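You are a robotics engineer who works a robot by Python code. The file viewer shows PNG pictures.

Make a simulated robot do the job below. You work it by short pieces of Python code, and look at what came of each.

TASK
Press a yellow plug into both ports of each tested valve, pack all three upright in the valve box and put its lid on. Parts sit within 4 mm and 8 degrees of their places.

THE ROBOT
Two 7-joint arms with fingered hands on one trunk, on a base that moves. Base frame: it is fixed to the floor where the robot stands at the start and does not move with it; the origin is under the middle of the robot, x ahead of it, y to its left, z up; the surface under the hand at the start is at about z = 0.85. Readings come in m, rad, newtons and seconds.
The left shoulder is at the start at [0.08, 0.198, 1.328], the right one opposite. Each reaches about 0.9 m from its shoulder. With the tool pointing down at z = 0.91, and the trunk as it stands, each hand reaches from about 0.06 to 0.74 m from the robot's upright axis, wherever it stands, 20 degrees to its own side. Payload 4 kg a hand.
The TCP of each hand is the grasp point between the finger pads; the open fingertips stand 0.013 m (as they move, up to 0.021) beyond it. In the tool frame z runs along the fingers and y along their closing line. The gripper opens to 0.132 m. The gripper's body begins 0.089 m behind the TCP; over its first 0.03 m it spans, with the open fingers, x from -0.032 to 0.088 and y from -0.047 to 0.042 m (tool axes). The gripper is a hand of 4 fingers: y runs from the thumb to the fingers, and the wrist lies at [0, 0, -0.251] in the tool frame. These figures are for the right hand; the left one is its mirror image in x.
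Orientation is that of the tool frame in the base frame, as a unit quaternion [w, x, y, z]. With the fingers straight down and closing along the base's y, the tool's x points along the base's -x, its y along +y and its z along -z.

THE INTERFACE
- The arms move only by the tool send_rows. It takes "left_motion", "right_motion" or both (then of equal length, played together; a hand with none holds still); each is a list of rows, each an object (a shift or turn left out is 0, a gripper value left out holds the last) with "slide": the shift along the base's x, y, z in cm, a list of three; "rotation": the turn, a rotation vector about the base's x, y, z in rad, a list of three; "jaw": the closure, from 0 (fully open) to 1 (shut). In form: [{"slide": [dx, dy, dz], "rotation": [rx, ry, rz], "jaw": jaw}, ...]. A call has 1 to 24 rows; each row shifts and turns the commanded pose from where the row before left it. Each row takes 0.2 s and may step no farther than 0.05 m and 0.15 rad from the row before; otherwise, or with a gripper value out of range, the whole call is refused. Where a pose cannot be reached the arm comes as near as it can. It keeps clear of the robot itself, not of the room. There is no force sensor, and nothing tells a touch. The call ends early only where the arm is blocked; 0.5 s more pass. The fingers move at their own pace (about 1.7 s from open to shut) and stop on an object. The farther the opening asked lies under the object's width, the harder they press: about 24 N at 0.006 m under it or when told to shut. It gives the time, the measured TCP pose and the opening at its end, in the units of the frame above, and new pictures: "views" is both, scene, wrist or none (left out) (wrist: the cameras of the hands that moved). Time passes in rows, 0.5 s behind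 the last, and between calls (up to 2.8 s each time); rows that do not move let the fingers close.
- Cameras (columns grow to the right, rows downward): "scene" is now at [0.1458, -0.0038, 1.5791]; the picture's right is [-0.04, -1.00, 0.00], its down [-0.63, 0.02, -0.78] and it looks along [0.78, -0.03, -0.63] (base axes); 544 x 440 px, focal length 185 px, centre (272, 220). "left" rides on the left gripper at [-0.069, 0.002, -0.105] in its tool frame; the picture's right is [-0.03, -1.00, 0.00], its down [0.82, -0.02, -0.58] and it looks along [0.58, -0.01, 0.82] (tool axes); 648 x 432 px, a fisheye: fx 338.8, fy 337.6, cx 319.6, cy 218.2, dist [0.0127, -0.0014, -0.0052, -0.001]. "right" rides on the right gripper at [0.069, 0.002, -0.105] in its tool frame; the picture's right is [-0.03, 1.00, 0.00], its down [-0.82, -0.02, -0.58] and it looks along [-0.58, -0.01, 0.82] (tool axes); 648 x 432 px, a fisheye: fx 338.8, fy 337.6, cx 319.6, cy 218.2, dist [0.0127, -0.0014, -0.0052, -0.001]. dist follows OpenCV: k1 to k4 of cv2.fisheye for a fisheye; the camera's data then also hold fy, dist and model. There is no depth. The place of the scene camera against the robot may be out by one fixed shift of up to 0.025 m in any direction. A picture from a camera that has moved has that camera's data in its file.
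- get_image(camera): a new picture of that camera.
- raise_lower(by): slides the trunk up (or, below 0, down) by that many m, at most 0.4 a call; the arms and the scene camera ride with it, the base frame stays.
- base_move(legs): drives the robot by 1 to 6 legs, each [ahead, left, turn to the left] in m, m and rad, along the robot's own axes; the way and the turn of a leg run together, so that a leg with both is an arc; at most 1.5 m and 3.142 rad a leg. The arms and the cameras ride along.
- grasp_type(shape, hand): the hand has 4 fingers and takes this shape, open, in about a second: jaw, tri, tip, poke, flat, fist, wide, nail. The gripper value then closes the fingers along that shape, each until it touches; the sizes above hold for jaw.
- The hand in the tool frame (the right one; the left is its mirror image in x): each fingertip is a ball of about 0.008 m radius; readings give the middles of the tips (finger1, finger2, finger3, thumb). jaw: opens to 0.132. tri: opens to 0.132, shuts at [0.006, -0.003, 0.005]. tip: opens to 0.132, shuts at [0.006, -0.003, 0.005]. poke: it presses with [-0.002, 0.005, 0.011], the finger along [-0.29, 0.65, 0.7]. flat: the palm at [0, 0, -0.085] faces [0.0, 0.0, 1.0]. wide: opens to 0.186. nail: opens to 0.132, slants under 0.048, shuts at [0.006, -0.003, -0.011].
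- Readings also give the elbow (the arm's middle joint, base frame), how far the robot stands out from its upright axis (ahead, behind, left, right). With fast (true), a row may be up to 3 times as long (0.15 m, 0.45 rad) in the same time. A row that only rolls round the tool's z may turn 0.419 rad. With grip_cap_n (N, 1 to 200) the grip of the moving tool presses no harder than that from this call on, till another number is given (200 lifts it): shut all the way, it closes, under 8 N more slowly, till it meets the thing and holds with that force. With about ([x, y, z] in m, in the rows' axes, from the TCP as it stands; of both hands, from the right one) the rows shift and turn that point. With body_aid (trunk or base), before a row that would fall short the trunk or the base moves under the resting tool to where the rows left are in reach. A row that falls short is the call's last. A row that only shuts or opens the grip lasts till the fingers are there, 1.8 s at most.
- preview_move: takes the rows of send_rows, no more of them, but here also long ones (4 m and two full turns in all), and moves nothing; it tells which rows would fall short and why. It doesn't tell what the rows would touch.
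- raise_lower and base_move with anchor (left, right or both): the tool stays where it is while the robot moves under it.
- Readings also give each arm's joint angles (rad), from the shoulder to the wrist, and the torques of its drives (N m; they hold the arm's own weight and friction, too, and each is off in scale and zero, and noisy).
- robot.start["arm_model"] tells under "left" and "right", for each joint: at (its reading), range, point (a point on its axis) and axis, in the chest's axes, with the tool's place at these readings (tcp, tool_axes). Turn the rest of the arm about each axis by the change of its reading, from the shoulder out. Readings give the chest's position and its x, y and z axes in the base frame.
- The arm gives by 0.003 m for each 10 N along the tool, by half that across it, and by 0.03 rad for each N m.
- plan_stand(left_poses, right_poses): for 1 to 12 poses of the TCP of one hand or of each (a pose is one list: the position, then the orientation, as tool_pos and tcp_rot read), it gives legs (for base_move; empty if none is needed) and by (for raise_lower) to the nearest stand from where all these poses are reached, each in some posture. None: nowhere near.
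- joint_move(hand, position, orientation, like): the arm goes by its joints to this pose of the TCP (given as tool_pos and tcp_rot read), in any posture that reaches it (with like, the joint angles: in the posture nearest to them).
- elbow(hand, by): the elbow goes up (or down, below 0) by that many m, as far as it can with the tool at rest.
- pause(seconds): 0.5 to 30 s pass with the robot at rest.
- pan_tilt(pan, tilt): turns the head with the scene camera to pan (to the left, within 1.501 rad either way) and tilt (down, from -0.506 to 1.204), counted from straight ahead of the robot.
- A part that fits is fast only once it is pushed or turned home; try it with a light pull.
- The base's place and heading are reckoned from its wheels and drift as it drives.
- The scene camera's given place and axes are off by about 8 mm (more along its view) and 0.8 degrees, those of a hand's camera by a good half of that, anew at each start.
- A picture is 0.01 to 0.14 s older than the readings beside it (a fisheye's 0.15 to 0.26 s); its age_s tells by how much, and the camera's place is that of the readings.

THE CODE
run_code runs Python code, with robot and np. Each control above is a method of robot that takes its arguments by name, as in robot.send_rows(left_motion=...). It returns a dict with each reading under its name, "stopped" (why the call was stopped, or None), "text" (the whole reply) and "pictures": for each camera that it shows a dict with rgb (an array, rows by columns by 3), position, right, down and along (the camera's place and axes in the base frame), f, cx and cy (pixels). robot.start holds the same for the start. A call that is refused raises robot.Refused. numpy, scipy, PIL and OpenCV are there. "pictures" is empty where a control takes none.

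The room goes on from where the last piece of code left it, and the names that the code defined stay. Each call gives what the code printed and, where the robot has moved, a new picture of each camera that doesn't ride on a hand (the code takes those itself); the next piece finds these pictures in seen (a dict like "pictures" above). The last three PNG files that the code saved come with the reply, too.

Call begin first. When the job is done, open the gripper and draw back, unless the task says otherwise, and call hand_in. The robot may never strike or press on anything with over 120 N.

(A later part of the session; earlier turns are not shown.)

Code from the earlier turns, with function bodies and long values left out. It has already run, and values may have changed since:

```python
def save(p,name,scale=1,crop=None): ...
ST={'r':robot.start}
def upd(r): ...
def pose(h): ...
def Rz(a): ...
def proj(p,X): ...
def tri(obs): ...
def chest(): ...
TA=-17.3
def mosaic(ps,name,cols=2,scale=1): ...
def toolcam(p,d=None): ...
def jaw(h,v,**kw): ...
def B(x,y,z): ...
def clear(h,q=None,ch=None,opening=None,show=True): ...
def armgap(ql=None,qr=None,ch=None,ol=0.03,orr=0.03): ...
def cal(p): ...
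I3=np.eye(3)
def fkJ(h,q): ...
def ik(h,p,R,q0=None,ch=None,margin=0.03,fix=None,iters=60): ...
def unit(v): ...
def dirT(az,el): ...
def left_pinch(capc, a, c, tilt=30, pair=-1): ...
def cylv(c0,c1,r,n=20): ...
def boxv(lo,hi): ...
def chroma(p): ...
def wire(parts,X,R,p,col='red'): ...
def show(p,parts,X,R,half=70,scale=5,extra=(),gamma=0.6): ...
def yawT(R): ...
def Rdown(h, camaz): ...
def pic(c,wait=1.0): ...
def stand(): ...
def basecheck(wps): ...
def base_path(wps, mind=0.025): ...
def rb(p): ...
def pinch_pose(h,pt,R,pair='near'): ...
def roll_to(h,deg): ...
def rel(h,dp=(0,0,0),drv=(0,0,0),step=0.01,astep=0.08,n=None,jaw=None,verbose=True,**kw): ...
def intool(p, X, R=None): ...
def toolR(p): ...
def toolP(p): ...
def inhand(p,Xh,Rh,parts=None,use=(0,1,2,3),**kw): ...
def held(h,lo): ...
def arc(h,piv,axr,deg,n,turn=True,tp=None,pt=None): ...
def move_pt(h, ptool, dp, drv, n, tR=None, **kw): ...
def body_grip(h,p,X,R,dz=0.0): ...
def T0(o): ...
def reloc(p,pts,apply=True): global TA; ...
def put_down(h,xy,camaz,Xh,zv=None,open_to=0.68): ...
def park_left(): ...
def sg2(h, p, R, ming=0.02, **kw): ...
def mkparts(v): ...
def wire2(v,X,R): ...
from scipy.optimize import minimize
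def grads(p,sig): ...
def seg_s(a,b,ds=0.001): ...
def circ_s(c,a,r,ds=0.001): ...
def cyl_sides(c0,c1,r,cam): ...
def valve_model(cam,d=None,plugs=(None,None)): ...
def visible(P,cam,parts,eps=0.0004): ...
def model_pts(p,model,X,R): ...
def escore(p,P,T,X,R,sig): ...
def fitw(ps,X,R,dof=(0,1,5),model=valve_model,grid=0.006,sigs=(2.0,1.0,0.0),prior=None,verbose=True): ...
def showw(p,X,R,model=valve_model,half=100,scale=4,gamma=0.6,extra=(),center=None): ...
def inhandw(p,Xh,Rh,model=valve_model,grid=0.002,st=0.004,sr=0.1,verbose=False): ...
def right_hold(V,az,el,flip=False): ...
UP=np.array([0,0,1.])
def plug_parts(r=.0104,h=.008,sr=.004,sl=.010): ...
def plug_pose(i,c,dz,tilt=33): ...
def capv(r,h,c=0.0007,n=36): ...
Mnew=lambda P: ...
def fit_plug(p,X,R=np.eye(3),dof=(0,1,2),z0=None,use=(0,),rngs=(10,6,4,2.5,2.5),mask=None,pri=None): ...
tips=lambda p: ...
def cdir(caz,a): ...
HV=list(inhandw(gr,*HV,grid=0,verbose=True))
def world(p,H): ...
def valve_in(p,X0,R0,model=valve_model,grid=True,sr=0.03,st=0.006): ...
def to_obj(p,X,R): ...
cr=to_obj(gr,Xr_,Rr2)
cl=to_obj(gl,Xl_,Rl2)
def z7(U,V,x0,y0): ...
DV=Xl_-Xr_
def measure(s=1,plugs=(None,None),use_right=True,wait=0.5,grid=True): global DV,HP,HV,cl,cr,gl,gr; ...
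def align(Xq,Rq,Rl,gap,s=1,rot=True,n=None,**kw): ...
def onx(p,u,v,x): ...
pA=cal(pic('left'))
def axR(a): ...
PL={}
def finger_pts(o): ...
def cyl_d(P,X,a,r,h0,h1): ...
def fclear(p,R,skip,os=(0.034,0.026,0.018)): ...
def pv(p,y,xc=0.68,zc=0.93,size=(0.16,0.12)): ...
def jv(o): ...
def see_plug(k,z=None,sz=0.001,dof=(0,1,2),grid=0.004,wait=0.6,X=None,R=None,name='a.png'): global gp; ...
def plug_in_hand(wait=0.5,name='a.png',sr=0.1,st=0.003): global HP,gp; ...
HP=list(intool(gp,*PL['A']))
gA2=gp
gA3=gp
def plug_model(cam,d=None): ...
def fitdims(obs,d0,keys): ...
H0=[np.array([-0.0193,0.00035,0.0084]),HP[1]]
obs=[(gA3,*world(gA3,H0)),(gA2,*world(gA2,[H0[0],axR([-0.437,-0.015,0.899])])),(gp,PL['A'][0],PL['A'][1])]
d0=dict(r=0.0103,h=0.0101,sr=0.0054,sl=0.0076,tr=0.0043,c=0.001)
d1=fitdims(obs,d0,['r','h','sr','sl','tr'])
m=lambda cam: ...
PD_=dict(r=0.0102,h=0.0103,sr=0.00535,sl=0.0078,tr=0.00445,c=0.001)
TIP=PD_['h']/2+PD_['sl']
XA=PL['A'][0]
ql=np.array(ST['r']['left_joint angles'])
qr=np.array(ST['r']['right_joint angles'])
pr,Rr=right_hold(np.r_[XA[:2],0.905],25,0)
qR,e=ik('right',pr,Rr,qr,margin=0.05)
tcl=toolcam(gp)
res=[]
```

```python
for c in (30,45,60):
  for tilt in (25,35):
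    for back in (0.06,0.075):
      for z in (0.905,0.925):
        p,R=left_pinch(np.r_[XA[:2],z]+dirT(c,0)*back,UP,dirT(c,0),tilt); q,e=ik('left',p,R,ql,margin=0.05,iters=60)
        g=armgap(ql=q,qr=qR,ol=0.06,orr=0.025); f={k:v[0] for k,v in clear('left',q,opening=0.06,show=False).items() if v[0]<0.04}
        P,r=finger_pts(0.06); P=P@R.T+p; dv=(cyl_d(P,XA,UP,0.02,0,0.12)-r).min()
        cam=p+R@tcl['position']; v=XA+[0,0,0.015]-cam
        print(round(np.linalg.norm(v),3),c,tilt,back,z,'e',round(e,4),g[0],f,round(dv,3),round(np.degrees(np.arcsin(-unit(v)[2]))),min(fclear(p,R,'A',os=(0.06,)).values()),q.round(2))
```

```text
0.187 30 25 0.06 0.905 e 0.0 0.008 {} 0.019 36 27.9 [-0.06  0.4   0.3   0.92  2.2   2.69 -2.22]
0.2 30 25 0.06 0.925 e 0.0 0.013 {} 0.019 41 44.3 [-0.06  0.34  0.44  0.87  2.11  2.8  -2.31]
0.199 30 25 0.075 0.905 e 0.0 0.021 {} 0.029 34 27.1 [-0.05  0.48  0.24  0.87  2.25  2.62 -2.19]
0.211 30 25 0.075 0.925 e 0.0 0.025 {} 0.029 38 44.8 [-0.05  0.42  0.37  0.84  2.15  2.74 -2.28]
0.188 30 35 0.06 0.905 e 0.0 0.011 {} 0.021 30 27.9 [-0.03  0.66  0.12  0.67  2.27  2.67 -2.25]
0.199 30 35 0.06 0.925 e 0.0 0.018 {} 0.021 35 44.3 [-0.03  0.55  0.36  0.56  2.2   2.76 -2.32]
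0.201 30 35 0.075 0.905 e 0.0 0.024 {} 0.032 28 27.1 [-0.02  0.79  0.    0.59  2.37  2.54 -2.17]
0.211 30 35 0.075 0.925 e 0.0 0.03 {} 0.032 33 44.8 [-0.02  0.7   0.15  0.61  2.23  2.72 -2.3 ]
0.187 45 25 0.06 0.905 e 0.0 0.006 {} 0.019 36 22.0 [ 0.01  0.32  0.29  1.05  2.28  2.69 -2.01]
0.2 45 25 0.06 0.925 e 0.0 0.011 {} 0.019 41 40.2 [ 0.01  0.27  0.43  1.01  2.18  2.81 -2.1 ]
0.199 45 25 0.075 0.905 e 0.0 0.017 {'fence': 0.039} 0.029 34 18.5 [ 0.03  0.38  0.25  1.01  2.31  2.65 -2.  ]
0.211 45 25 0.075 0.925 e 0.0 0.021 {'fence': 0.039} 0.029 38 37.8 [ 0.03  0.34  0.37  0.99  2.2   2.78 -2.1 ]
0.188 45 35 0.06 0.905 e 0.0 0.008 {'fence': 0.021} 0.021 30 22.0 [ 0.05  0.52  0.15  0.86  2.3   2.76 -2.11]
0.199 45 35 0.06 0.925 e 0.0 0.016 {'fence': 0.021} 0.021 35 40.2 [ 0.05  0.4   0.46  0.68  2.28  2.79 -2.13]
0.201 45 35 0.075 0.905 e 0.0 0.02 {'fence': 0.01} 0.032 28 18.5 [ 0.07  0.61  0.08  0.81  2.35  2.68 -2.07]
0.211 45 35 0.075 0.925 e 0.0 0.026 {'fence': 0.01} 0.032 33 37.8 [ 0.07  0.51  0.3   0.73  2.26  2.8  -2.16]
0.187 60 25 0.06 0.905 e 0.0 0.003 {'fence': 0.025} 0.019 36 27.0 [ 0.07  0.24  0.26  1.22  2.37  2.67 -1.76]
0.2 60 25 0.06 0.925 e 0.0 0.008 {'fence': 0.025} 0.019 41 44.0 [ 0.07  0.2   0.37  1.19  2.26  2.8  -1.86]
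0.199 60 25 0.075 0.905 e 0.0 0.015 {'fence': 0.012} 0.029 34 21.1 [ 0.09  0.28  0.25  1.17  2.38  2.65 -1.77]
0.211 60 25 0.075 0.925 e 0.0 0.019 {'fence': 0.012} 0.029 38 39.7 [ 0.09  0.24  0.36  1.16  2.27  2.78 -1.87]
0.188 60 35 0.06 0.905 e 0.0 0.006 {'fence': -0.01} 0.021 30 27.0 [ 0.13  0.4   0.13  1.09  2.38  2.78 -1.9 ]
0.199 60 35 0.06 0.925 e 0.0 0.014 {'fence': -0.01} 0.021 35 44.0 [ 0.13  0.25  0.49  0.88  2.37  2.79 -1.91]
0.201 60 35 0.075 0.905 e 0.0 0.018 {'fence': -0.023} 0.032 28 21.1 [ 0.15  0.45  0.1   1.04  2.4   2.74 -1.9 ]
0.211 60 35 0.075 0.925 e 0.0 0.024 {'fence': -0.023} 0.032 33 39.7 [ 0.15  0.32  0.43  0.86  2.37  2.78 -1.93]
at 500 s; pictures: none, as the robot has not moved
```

```python
r=sg2('left',*left_pinch(B(0.60,0.43,0.95),UP,dirT(160,0),5),step=0.02,ming=0.012)
jaw('left',jv(0.06))
if r is not None: r=sg2('left',*left_pinch(B(0.62,0.44,0.95),UP,dirT(90,0),10),step=0.02,ming=0.012)
if r is not None: r=sg2('left',*left_pinch(np.r_[XA[:2],0.918]+dirT(45,0)*0.08,UP,dirT(45,0),25),step=0.02,ming=0.012)
print(ST['r']['left_joint angles'],armgap())
if r is not None:
    r=sg2('right',*right_hold(B(0.555,0.345,0.99),25,-5),step=0.012,ming=0.012); held('right',0.02)
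if r is not None:
    r=sg2('right',*right_hold(np.r_[XA[:2],0.93],25,0),step=0.012,ming=0.012); held('right',0.02)
gl=cal(pic('left')); gr=cal(pic('right',0)); save(gl,'a.png',2); save(gr,'b.png',2)
```

```text
left at [0.7132 0.2194 0.9563] err mm [-0.5484 -2.5251 -0.2498] ang 0.44 open 0.0363 t 501.2
left {}
left jaw 0.5454545454545454 open 0.0594 [[-0.0176, 0.0375, 0.0057], [0.018, 0.037, 0.0046], [0.0182, -0.0378, 0.0047], [-0.0191, -0.0377, 0.0053]]
left at [0.717  0.2202 0.9574] err mm [ 0.1179  0.176  -0.6497] ang 0.55 open 0.06 t 504.4
left {'fence': (0.055, 'cam')}
left at [0.7044 0.2214 0.9306] err mm [0.0776 0.8886 0.4613] ang 0.28 open 0.06 t 506.4
left {'fence': (0.036, 'wrist')}
[0.033, 0.288, 0.532, 0.824, 2.292, 2.665, -2.016] (0.091, 'finger', 'finger')
right at [0.6284 0.1687 0.9905] err mm [-0.7278  2.925   0.1675] ang 0.5 open 0.0249 t 508.4
right {'head': (0.046, 'finger')}
right at [0.6437 0.19   0.9301] err mm [ 0.0534 -0.8839 -0.04  ] ang 0.44 open 0.0249 t 510.2
right {'head': (0.043, 'finger'), 'table': (0.034, 'palm')}
at 511 s; pictures: scene, a.png, b.png
```

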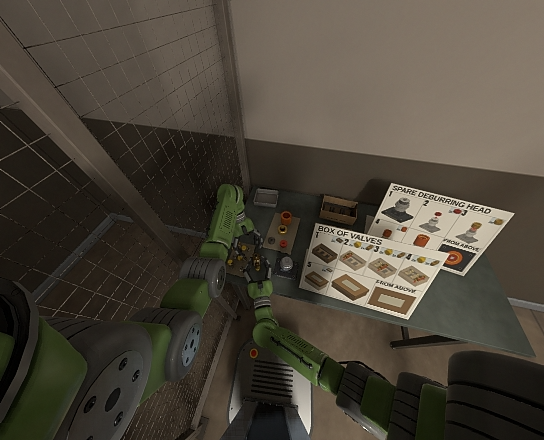

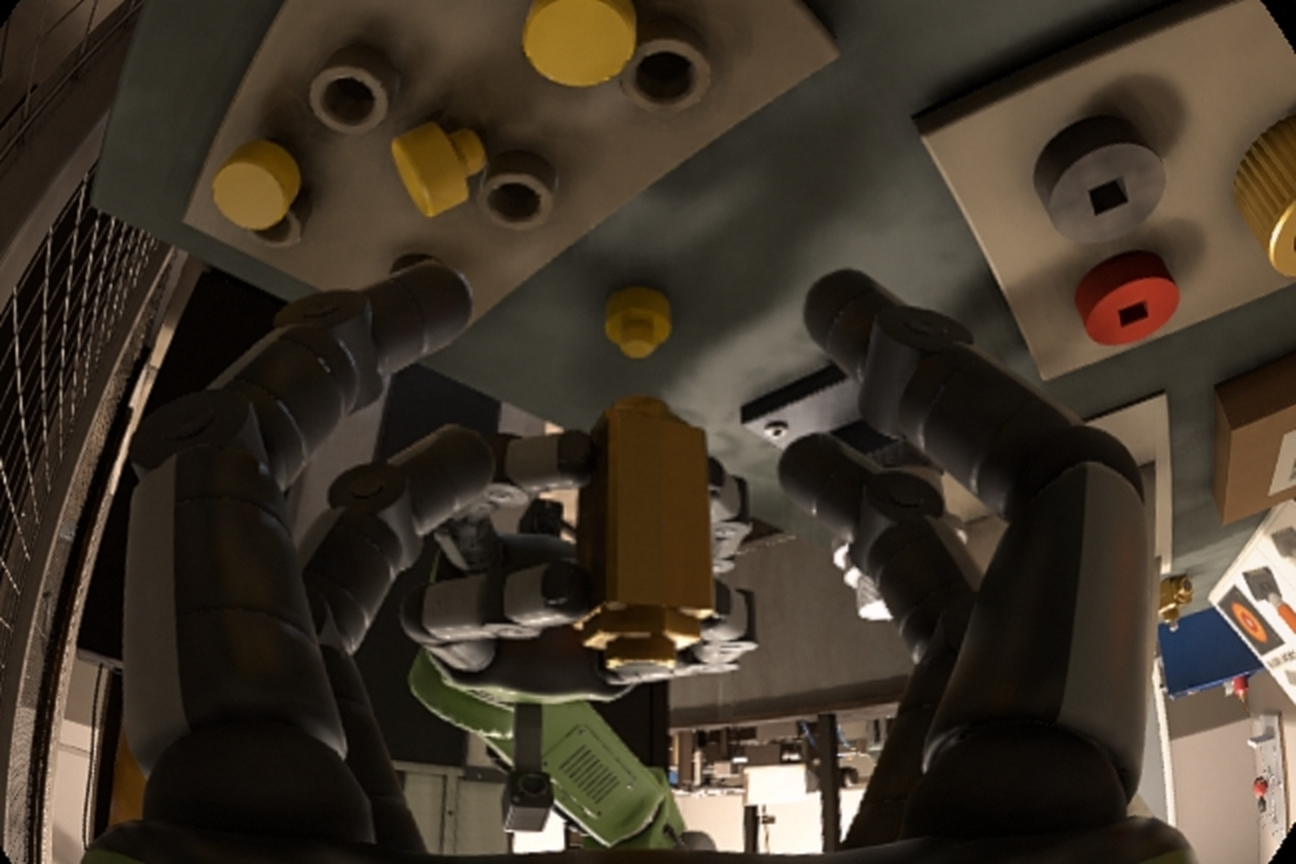

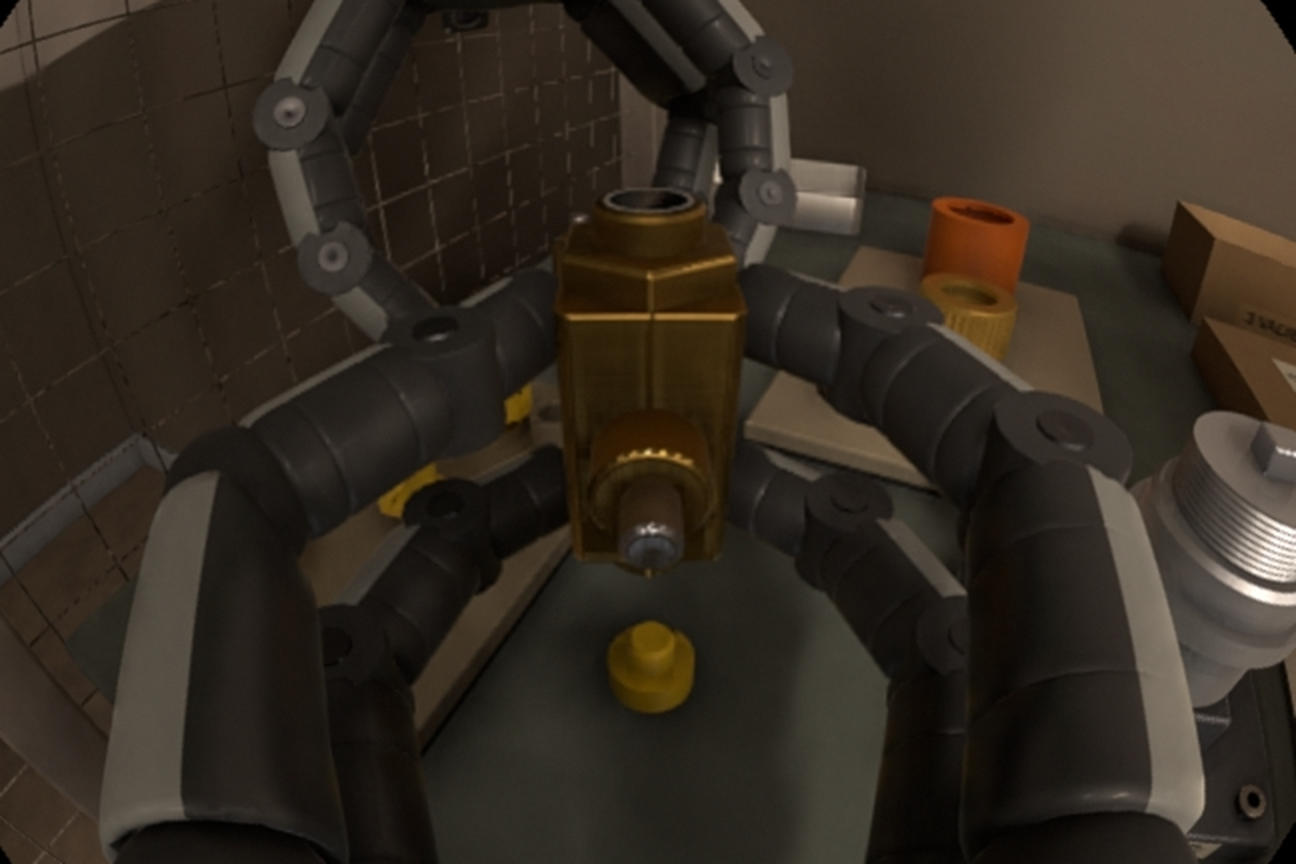

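```python
def measure2(k='A',s=-1,plugs=(None,None),wait=0.5,grid=True,new=True,pgrid=0.003):
    global HV,DV,gl,gr,cl,cr,Rvr
    if new: gl=cal(pic('left',wait)); gr=cal(pic('right',0))
    m=lambda cam:valve_model(cam,None,plugs)
    Xr,Rr=valve_in(gr,*world(gr,HV),model=m,grid=False); HV=list(intool(gr,Xr,Rr)); Rvr=Rr
    Xl,Rl=valve_in(gl,Xr+DV,Rr,model=m,grid=grid,st=0.003,sr=0.012); DV=Xl-Xr
    cr=to_obj(gr,Xr,Rr); cl=to_obj(gl,Xl,Rl); Xp,Rp=PL[k]
    Xp,Rp=fitw([gl],Xp,Rp,dof=(0,1),model=plug_model,grid=pgrid,sigs=(1.0,0.0),verbose=False)
    Xp2,_=fitw([gr],Xp-DV,Rp,dof=(0,1),model=plug_model,grid=pgrid and 0.005,sigs=(1.0,0.0),verbose=False)
    o=[(cl,*proj(gl,Xp)[0]),(cr,*proj(gr,Xp2)[0])]; Xq,res=tri(o); Rq=Rr.T@Rp; tip=Xq-Rq[:,2]*TIP; PL[k]=(Xp,Rp)
    print('DV',(DV*1000).round(1),'HV',(HV[0]*1000).round(1),'| tip-port',((tip-[s*0.037,0,0])*1000).round(2),'res',res,'valve axis r/l',(Rz(-TA)@Rr[:,0]).round(3),(Rz(-TA)@Rl[:,0]).round(3),'z',pose('right')[0][2])
    mosaic([showw(cr,Xq,Rq,plug_model,50,5.5,center=[s*.043,0,0]),showw(cl,Xq,Rq,plug_model,50,5.5,center=[s*.043,0,0]),showw(cr,np.zeros(3),I3,m,110,2.5),showw(cl,np.zeros(3),I3,m,110,2.5)],'a.png')
    return tip-[s*0.037,0,0],Rr
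e,Rr=measure2(new=False)
```

```text
score 0.313
score 0.353
DV [ 6.4 -0.9  0.2] HV [-0.7  1.1  2.6] | tip-port [-25.12  -0.66   4.  ] res [array([0.1, 0. ]), array([-0.1,  0. ])] valve axis r/l [ 0.006 -0.011  1.   ] [ 0.007 -0.009  1.   ] z 0.9303
at 511 s; pictures: a.png
```

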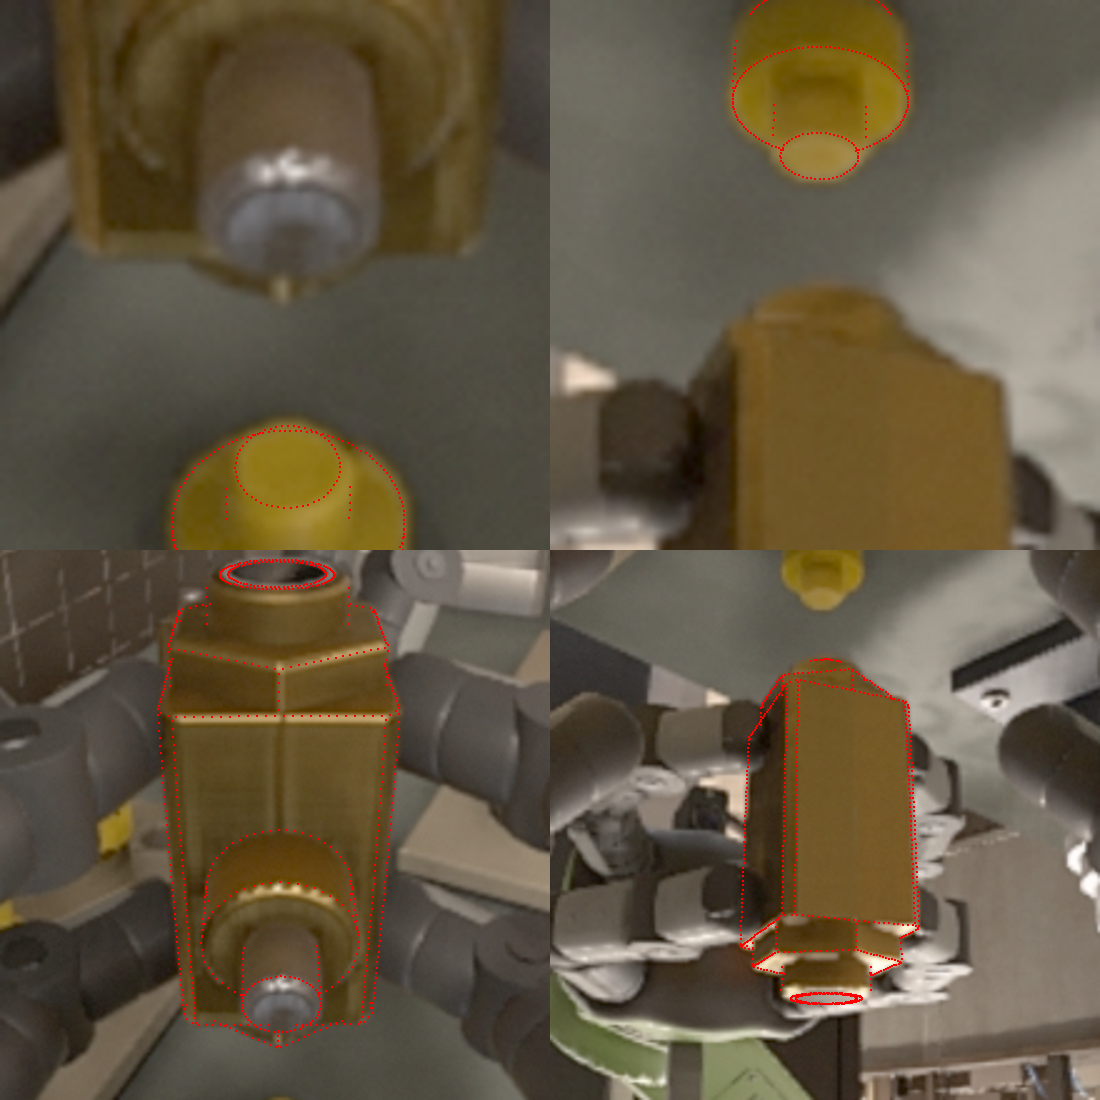

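```python
def align_r(e,Rr,gap,s=-1,rot=True,n=None):
    dp=Rr@(e-np.array([s*gap,0,0])); drv=np.cross(-s*Rr[:,0],UP)*(1 if rot else 0)
    n=n or max(2,int(np.ceil(np.linalg.norm(dp)/0.004)))
    return move_pt('right',HV[0]+HV[1]@[s*0.037,0,0],dp,drv,n,tR=toolR(gr))
align_r(e,Rr,0.005)
e,Rr=measure2()
```

```text
score 0.321
score 0.392
DV [ 5.3 -1.2  0.4] HV [-0.8  1.1  2.6] | tip-port [-5.25 -0.46 -0.58] res [array([0.2, 0. ]), array([-0.2,  0.1])] valve axis r/l [ 0.011 -0.002  1.   ] [0.009 0.001 1.   ] z 0.9102
at 513 s; pictures: scene, a.png
```

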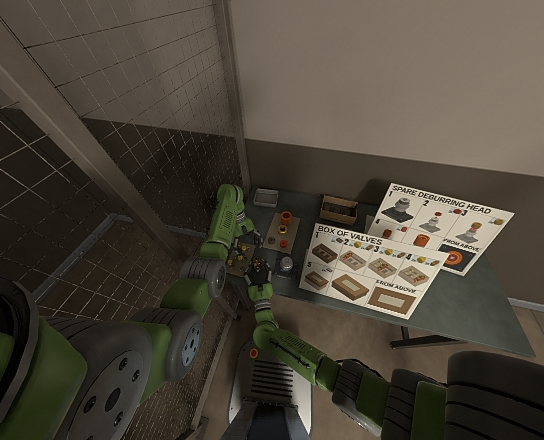

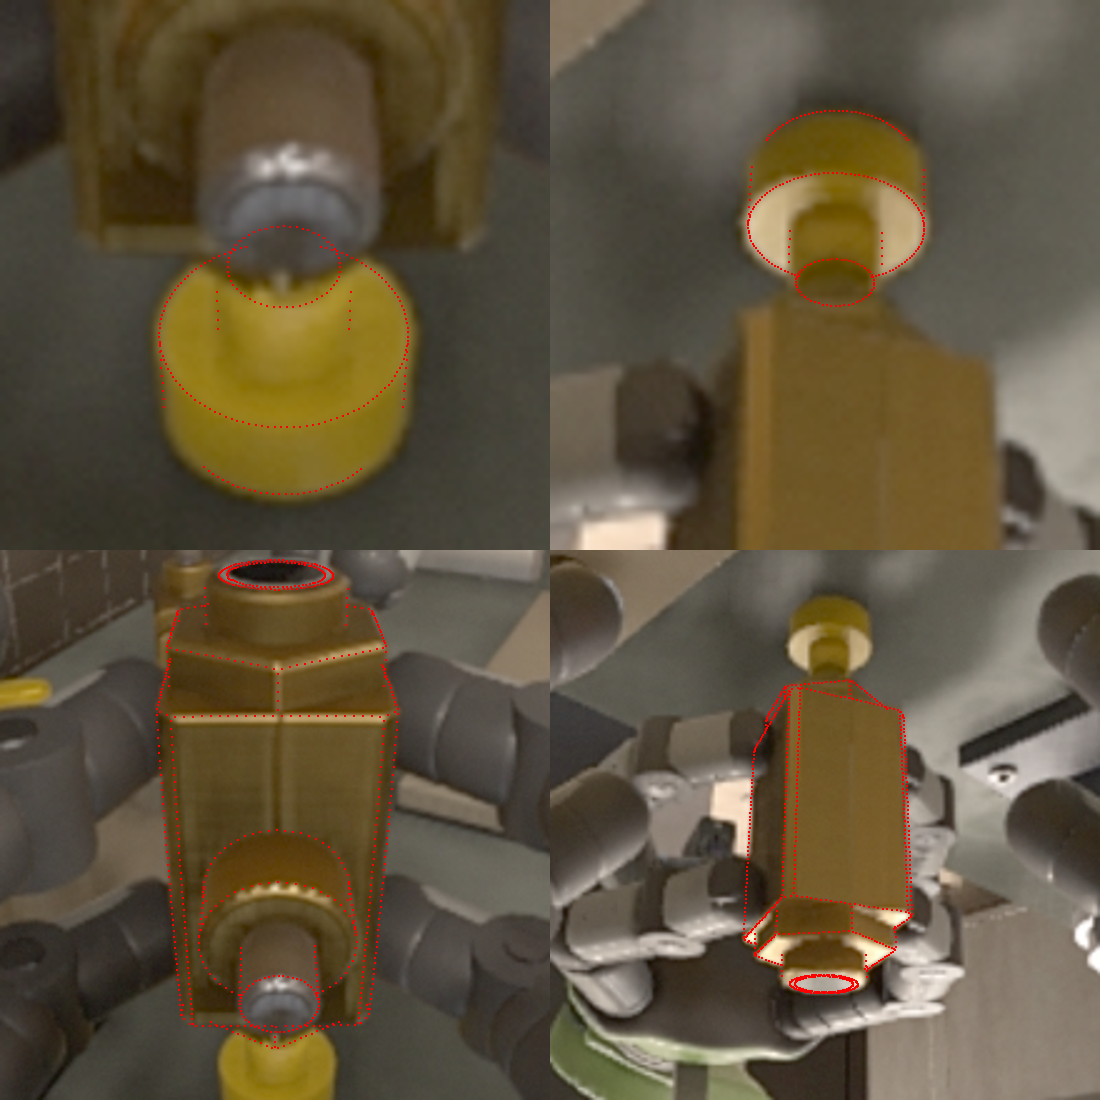

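```python
align_r(e,Rr,0.0015,rot=False)
e,Rr=measure2(pgrid=0,grid=True); print(ST['r']['right_joint torques'])
```

```text
score 0.332
score 0.394
DV [ 5.7 -1.8  0.2] HV [-0.7  1.1  2.5] | tip-port [-0.92  0.34  1.42] res [array([0.1, 0. ]), array([-0.1,  0. ])] valve axis r/l [ 0.008 -0.001  1.   ] [0.008 0.    1.   ] z 0.9078
[0.01, 7.29, 10.73, 7.69, -1.36, 0.69, 0.02]
at 514 s; pictures: scene, a.png
```

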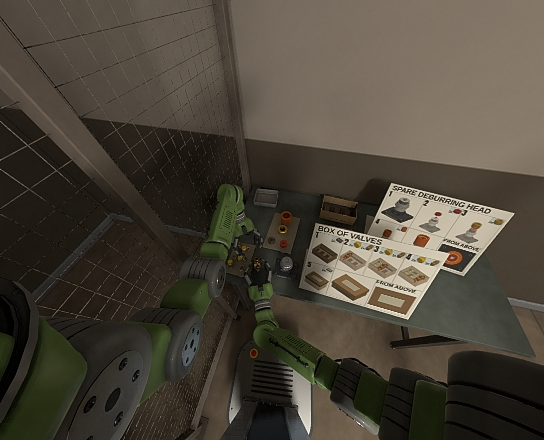

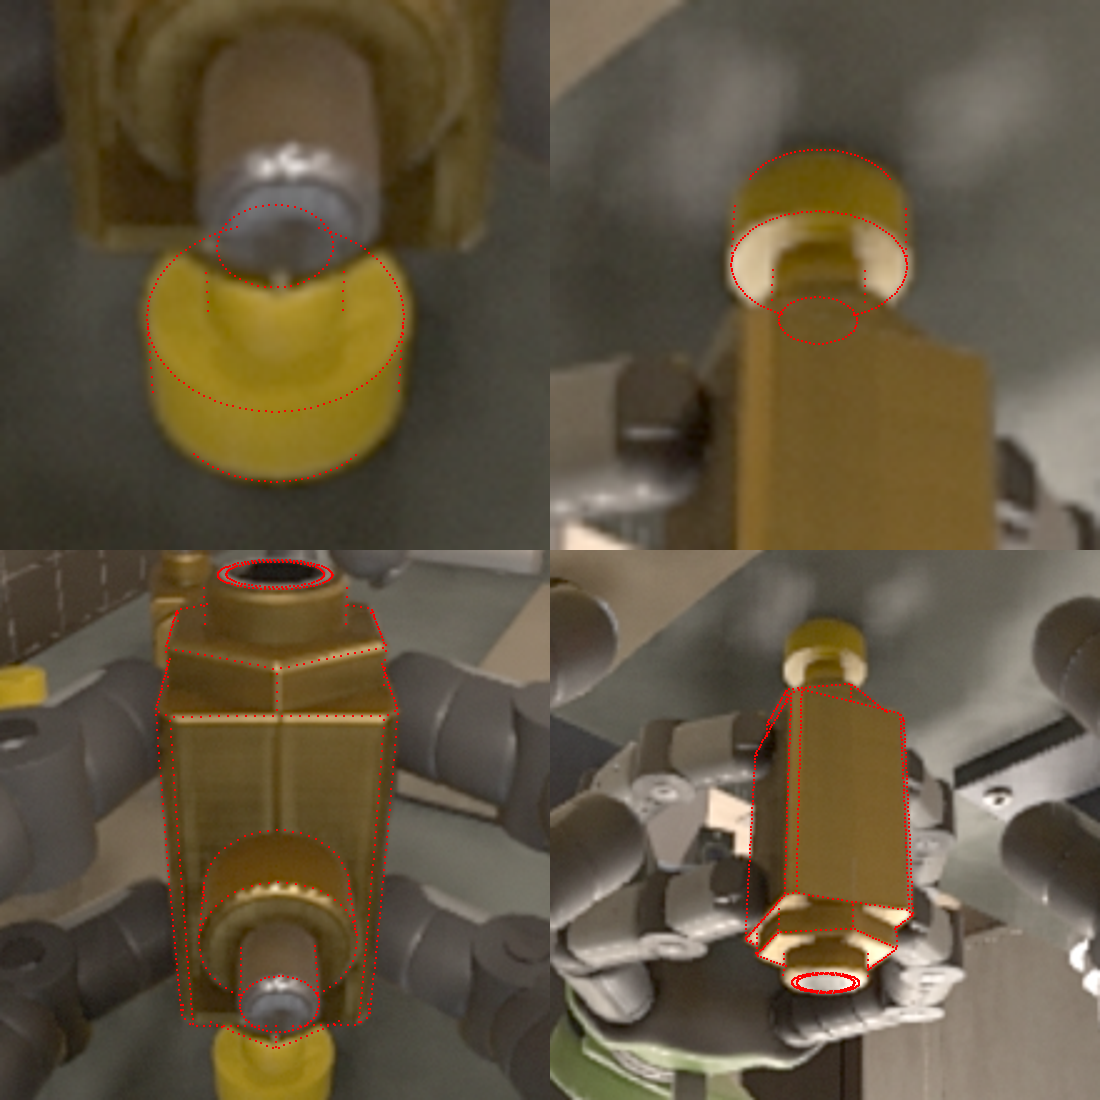

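```python
rel('right',Rr@np.array([0,e[1],e[2]])*0.6,n=2)
e,Rr=measure2(pgrid=0,grid=True); print(ST['r']['right_joint torques'])
```

```text
right T [0.5567 0.3708 0.9064] moved-cmd mm [-0.4 -0.2 -1.4] open 0.0249 t 514.9
score 0.334
score 0.378
DV [ 6.3 -1.1 -0. ] HV [-0.6  1.1  2.5] | tip-port [-1.44 -0.31  1.02] res [array([-0.1, -0. ]), array([ 0.2, -0.1])] valve axis r/l [ 0.002 -0.005  1.   ] [ 0.002 -0.004  1.   ] z 0.9062
[-0.24, 6.96, 10.61, 7.5, -1.37, 0.61, 0.04]
at 515 s; pictures: scene, a.png
```

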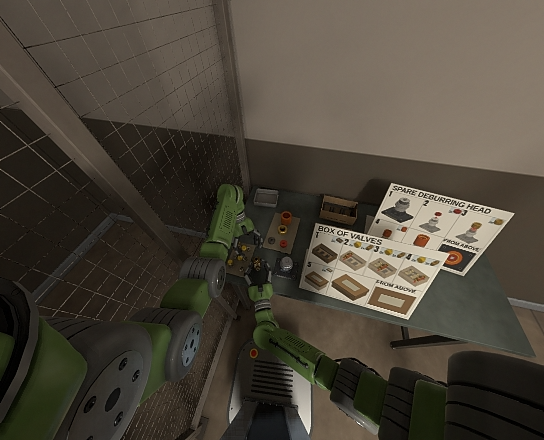

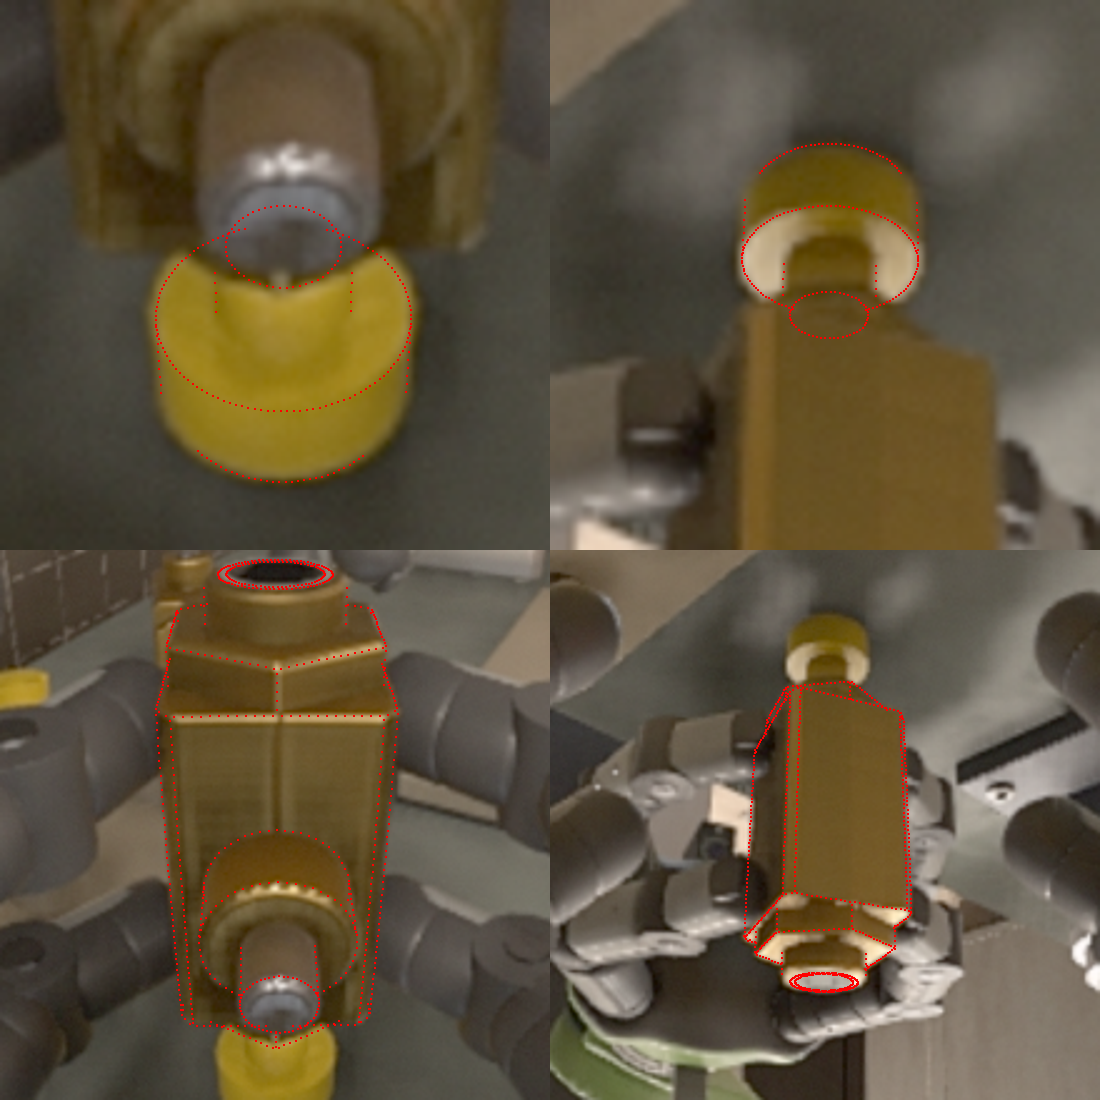

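```python
rel('right',Rr@np.array([0,e[1]*0.5,e[2]*0.8]),n=1)
rel('right',[0,0,-0.0045],n=4)
e,Rr=measure2(pgrid=0.002,grid=True); print(ST['r']['right_joint torques'])
```

```text
right T [0.5555 0.37   0.9063] moved-cmd mm [-0.7 -0.   0.1] open 0.0249 t 515.9
right T [0.5557 0.3718 0.9039] moved-cmd mm [0.7 1.6 2.1] open 0.0249 t 516.9
score 0.338
score 0.386
DV [ 6.1 -0.5 -0.3] HV [-0.4  1.1  2.5] | tip-port [ 2.21  0.3  -0.7 ] res [array([0.1, 0. ]), array([-0.1,  0. ])] valve axis r/l [ 0.001 -0.006  1.   ] [ 0.002 -0.005  1.   ] z 0.9034
[0.2, 5.22, 8.33, 5.41, -0.48, 0.46, 0.01]
at 517 s; pictures: scene, a.png
```

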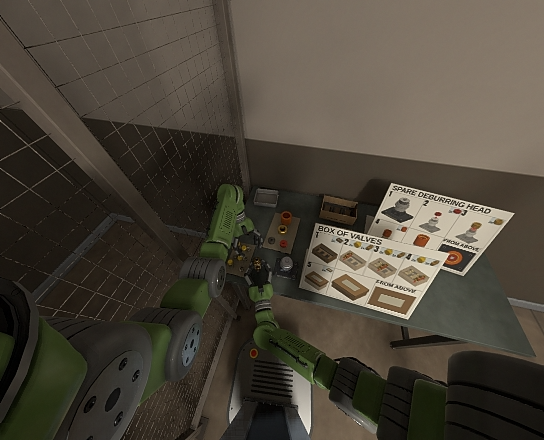

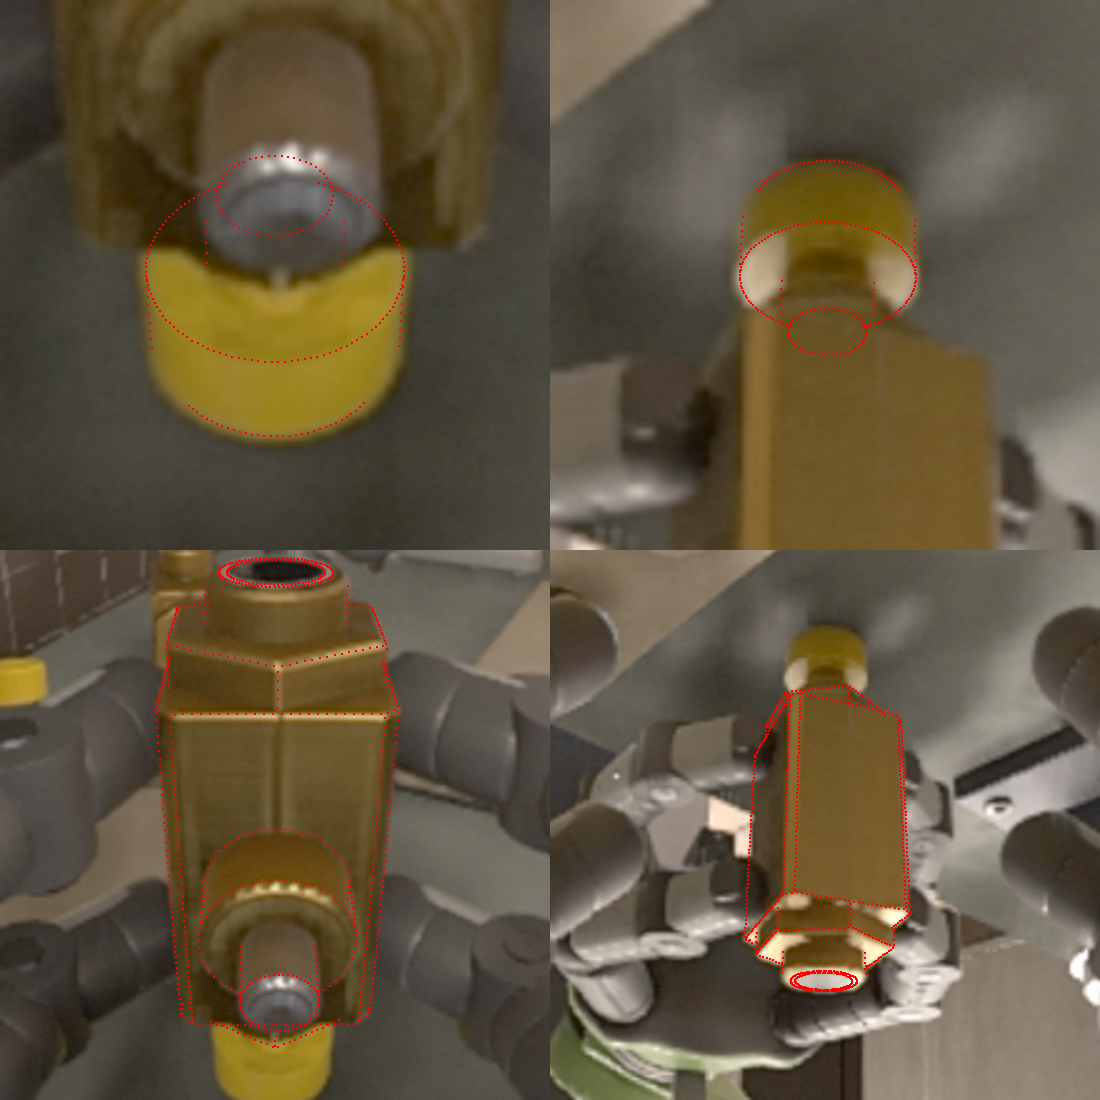

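```python
def force(h,t0,pt=None):
    q=np.array(ST['r'][h+'_joint angles']); pp,RR,P,A=fkJ(h,q); c,C=chest(); 
    J=np.cross(A,pp-P); dt=np.array(ST['r'][h+'_joint torques'])-t0
    F=-np.linalg.lstsq(J,dt,rcond=None)[0]; return (Rz(-TA)@C@F).round(1)
tq0=np.array([-0.1,7.1,10.67,7.6,-1.37,0.65,0.03])
print(force('right',tq0))
rel('right',[0,0,-0.003],n=3)
e,Rr=measure2(pgrid=0.002,grid=True); print(ST['r']['right_joint torques'],force('right',tq0))
```

```text
[-1.3 -0.3  5.5]
right T [0.5538 0.3701 0.9006] moved-cmd mm [-2.3 -0.7  0.2] open 0.0249 t 518.5
score 0.323
score 0.385
DV [ 4.6  2.2 -0.8] HV [-0.2  1.1  2.5] | tip-port [ 4.41  0.22 -0.27] res [array([0.1, 0. ]), array([-0.2,  0. ])] valve axis r/l [-0.003 -0.008  1.   ] [-0.003 -0.006  1.   ] z 0.8994
[0.55, 5.07, 6.69, 4.44, -0.2, 0.28, 0.0] [-3.4 -1.6  9.2]
at 519 s; pictures: scene, a.png
```

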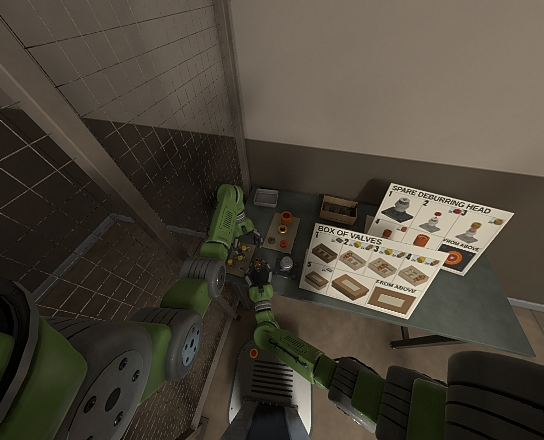

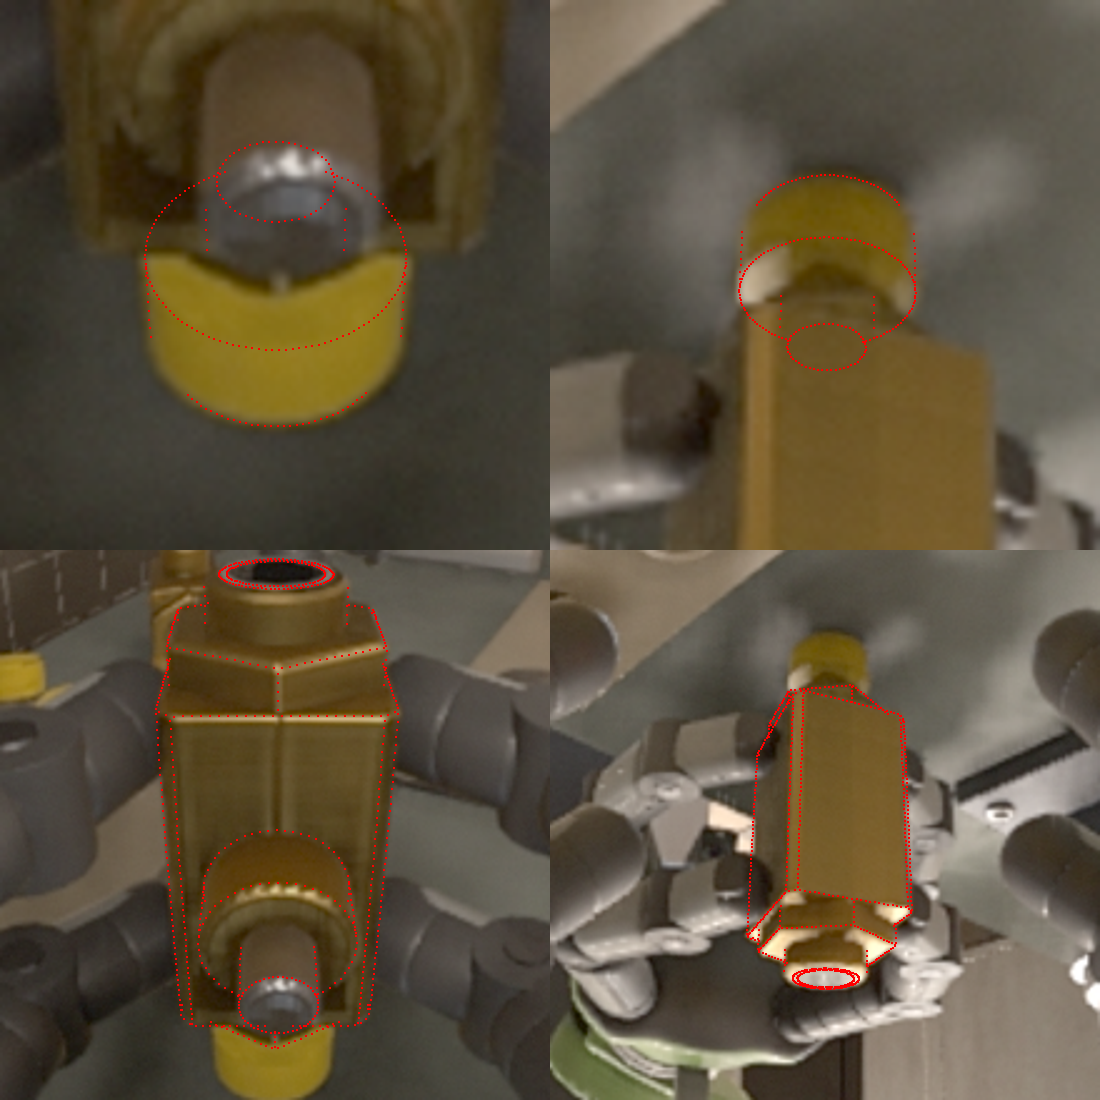

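```python
for i in range(2):
    rel('right',[0,0,-0.003],n=3)
    e,Rr=measure2(pgrid=0.002,grid=True); print(ST['r']['right_joint torques'],force('right',tq0))
```

```text
right T [0.5563 0.3695 0.8968] moved-cmd mm [ 2.1 -0.5  0.4] open 0.0249 t 519.7
score 0.316
score 0.407
DV [5.1 0.8 0.6] HV [-0.2  1.2  2.4] | tip-port [ 8.47  0.7  -0.02] res [array([0.1, 0. ]), array([-0.1,  0. ])] valve axis r/l [-0.002  0.001  1.   ] [-0.002  0.001  1.   ] z 0.8968
[-0.41, 4.72, 7.51, 4.69, -0.34, -0.07, 0.03] [-0.5 -1.5  7.9]
right T [0.5564 0.37   0.8965] moved-cmd mm [0.3 0.4 2.7] open 0.0249 t 521.0
score 0.319
score 0.401
DV [ 7.2  0.1 -0.9] HV [-0.4  1.3  2.7] | tip-port [8.42 0.41 0.11] res [array([-0.1, -0. ]), array([ 0.1, -0. ])] valve axis r/l [-0.006 -0.002  1.   ] [-0.003 -0.003  1.   ] z 0.8965
[-0.85, 2.59, 5.03, 1.89, 0.7, -0.73, 0.13] [-1.1 -3.2 15.2]
at 522 s; pictures: scene, a.png
```

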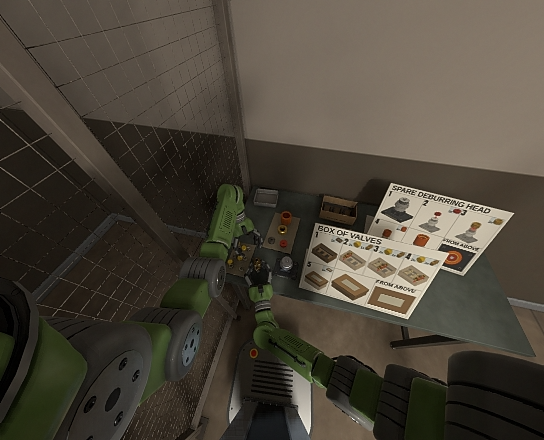

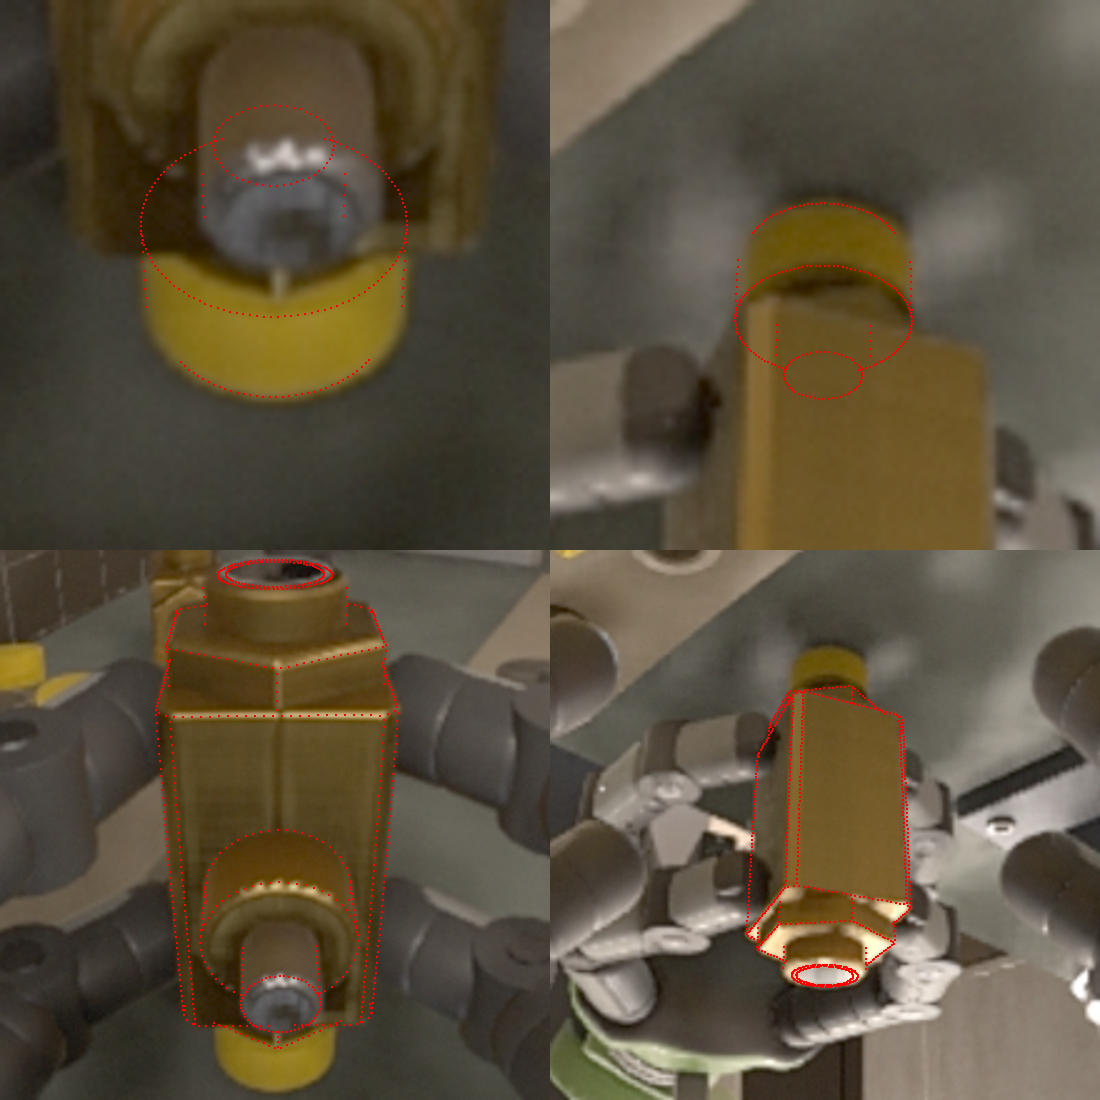

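```python
rel('right',[0,0,-0.0025],n=3); upd(robot.pause(seconds=0.5)); print(force('right',tq0))
rel('right',[0,0,0.008],n=4)
rel('right',[0,0,0.03],step=0.006)
gl=cal(pic('left',0.6)); gr=cal(pic('right',0)); m=lambda cam:valve_model(cam,None,(0.0,None))
Xr,Rr=valve_in(gr,*world(gr,HV),model=m,grid=False); HV=list(intool(gr,Xr,Rr)); Xl,Rl=valve_in(gl,Xr+DV,Rr,model=m,st=0.003)
mosaic([showw(gr,Xr,Rr,m,125,3),showw(gl,Xl,Rl,None,125,3)],'a.png'); print(HV)
```

```text
right T [0.5547 0.3696 0.8968] moved-cmd mm [-1.8  0.   2.8] open 0.0255 t 522.3
[-0.7 -4.8 20.8]
right T [0.5561 0.3692 0.8967] moved-cmd mm [ 1.3 -1.  -8. ] open 0.0255 t 523.7
right T [0.5566 0.3691 0.9282] moved-cmd mm [ 0.4 -0.2  1.5] open 0.0255 t 524.9
score 0.309
score 0.365
[array([-0.0007,  0.0012,  0.003 ]), array([[ 0.9999,  0.0127, -0.0031],
       [ 0.0127, -0.9999,  0.0018],
       [-0.0031, -0.0018, -1.    ]])]
at 526 s; pictures: scene, a.png
```

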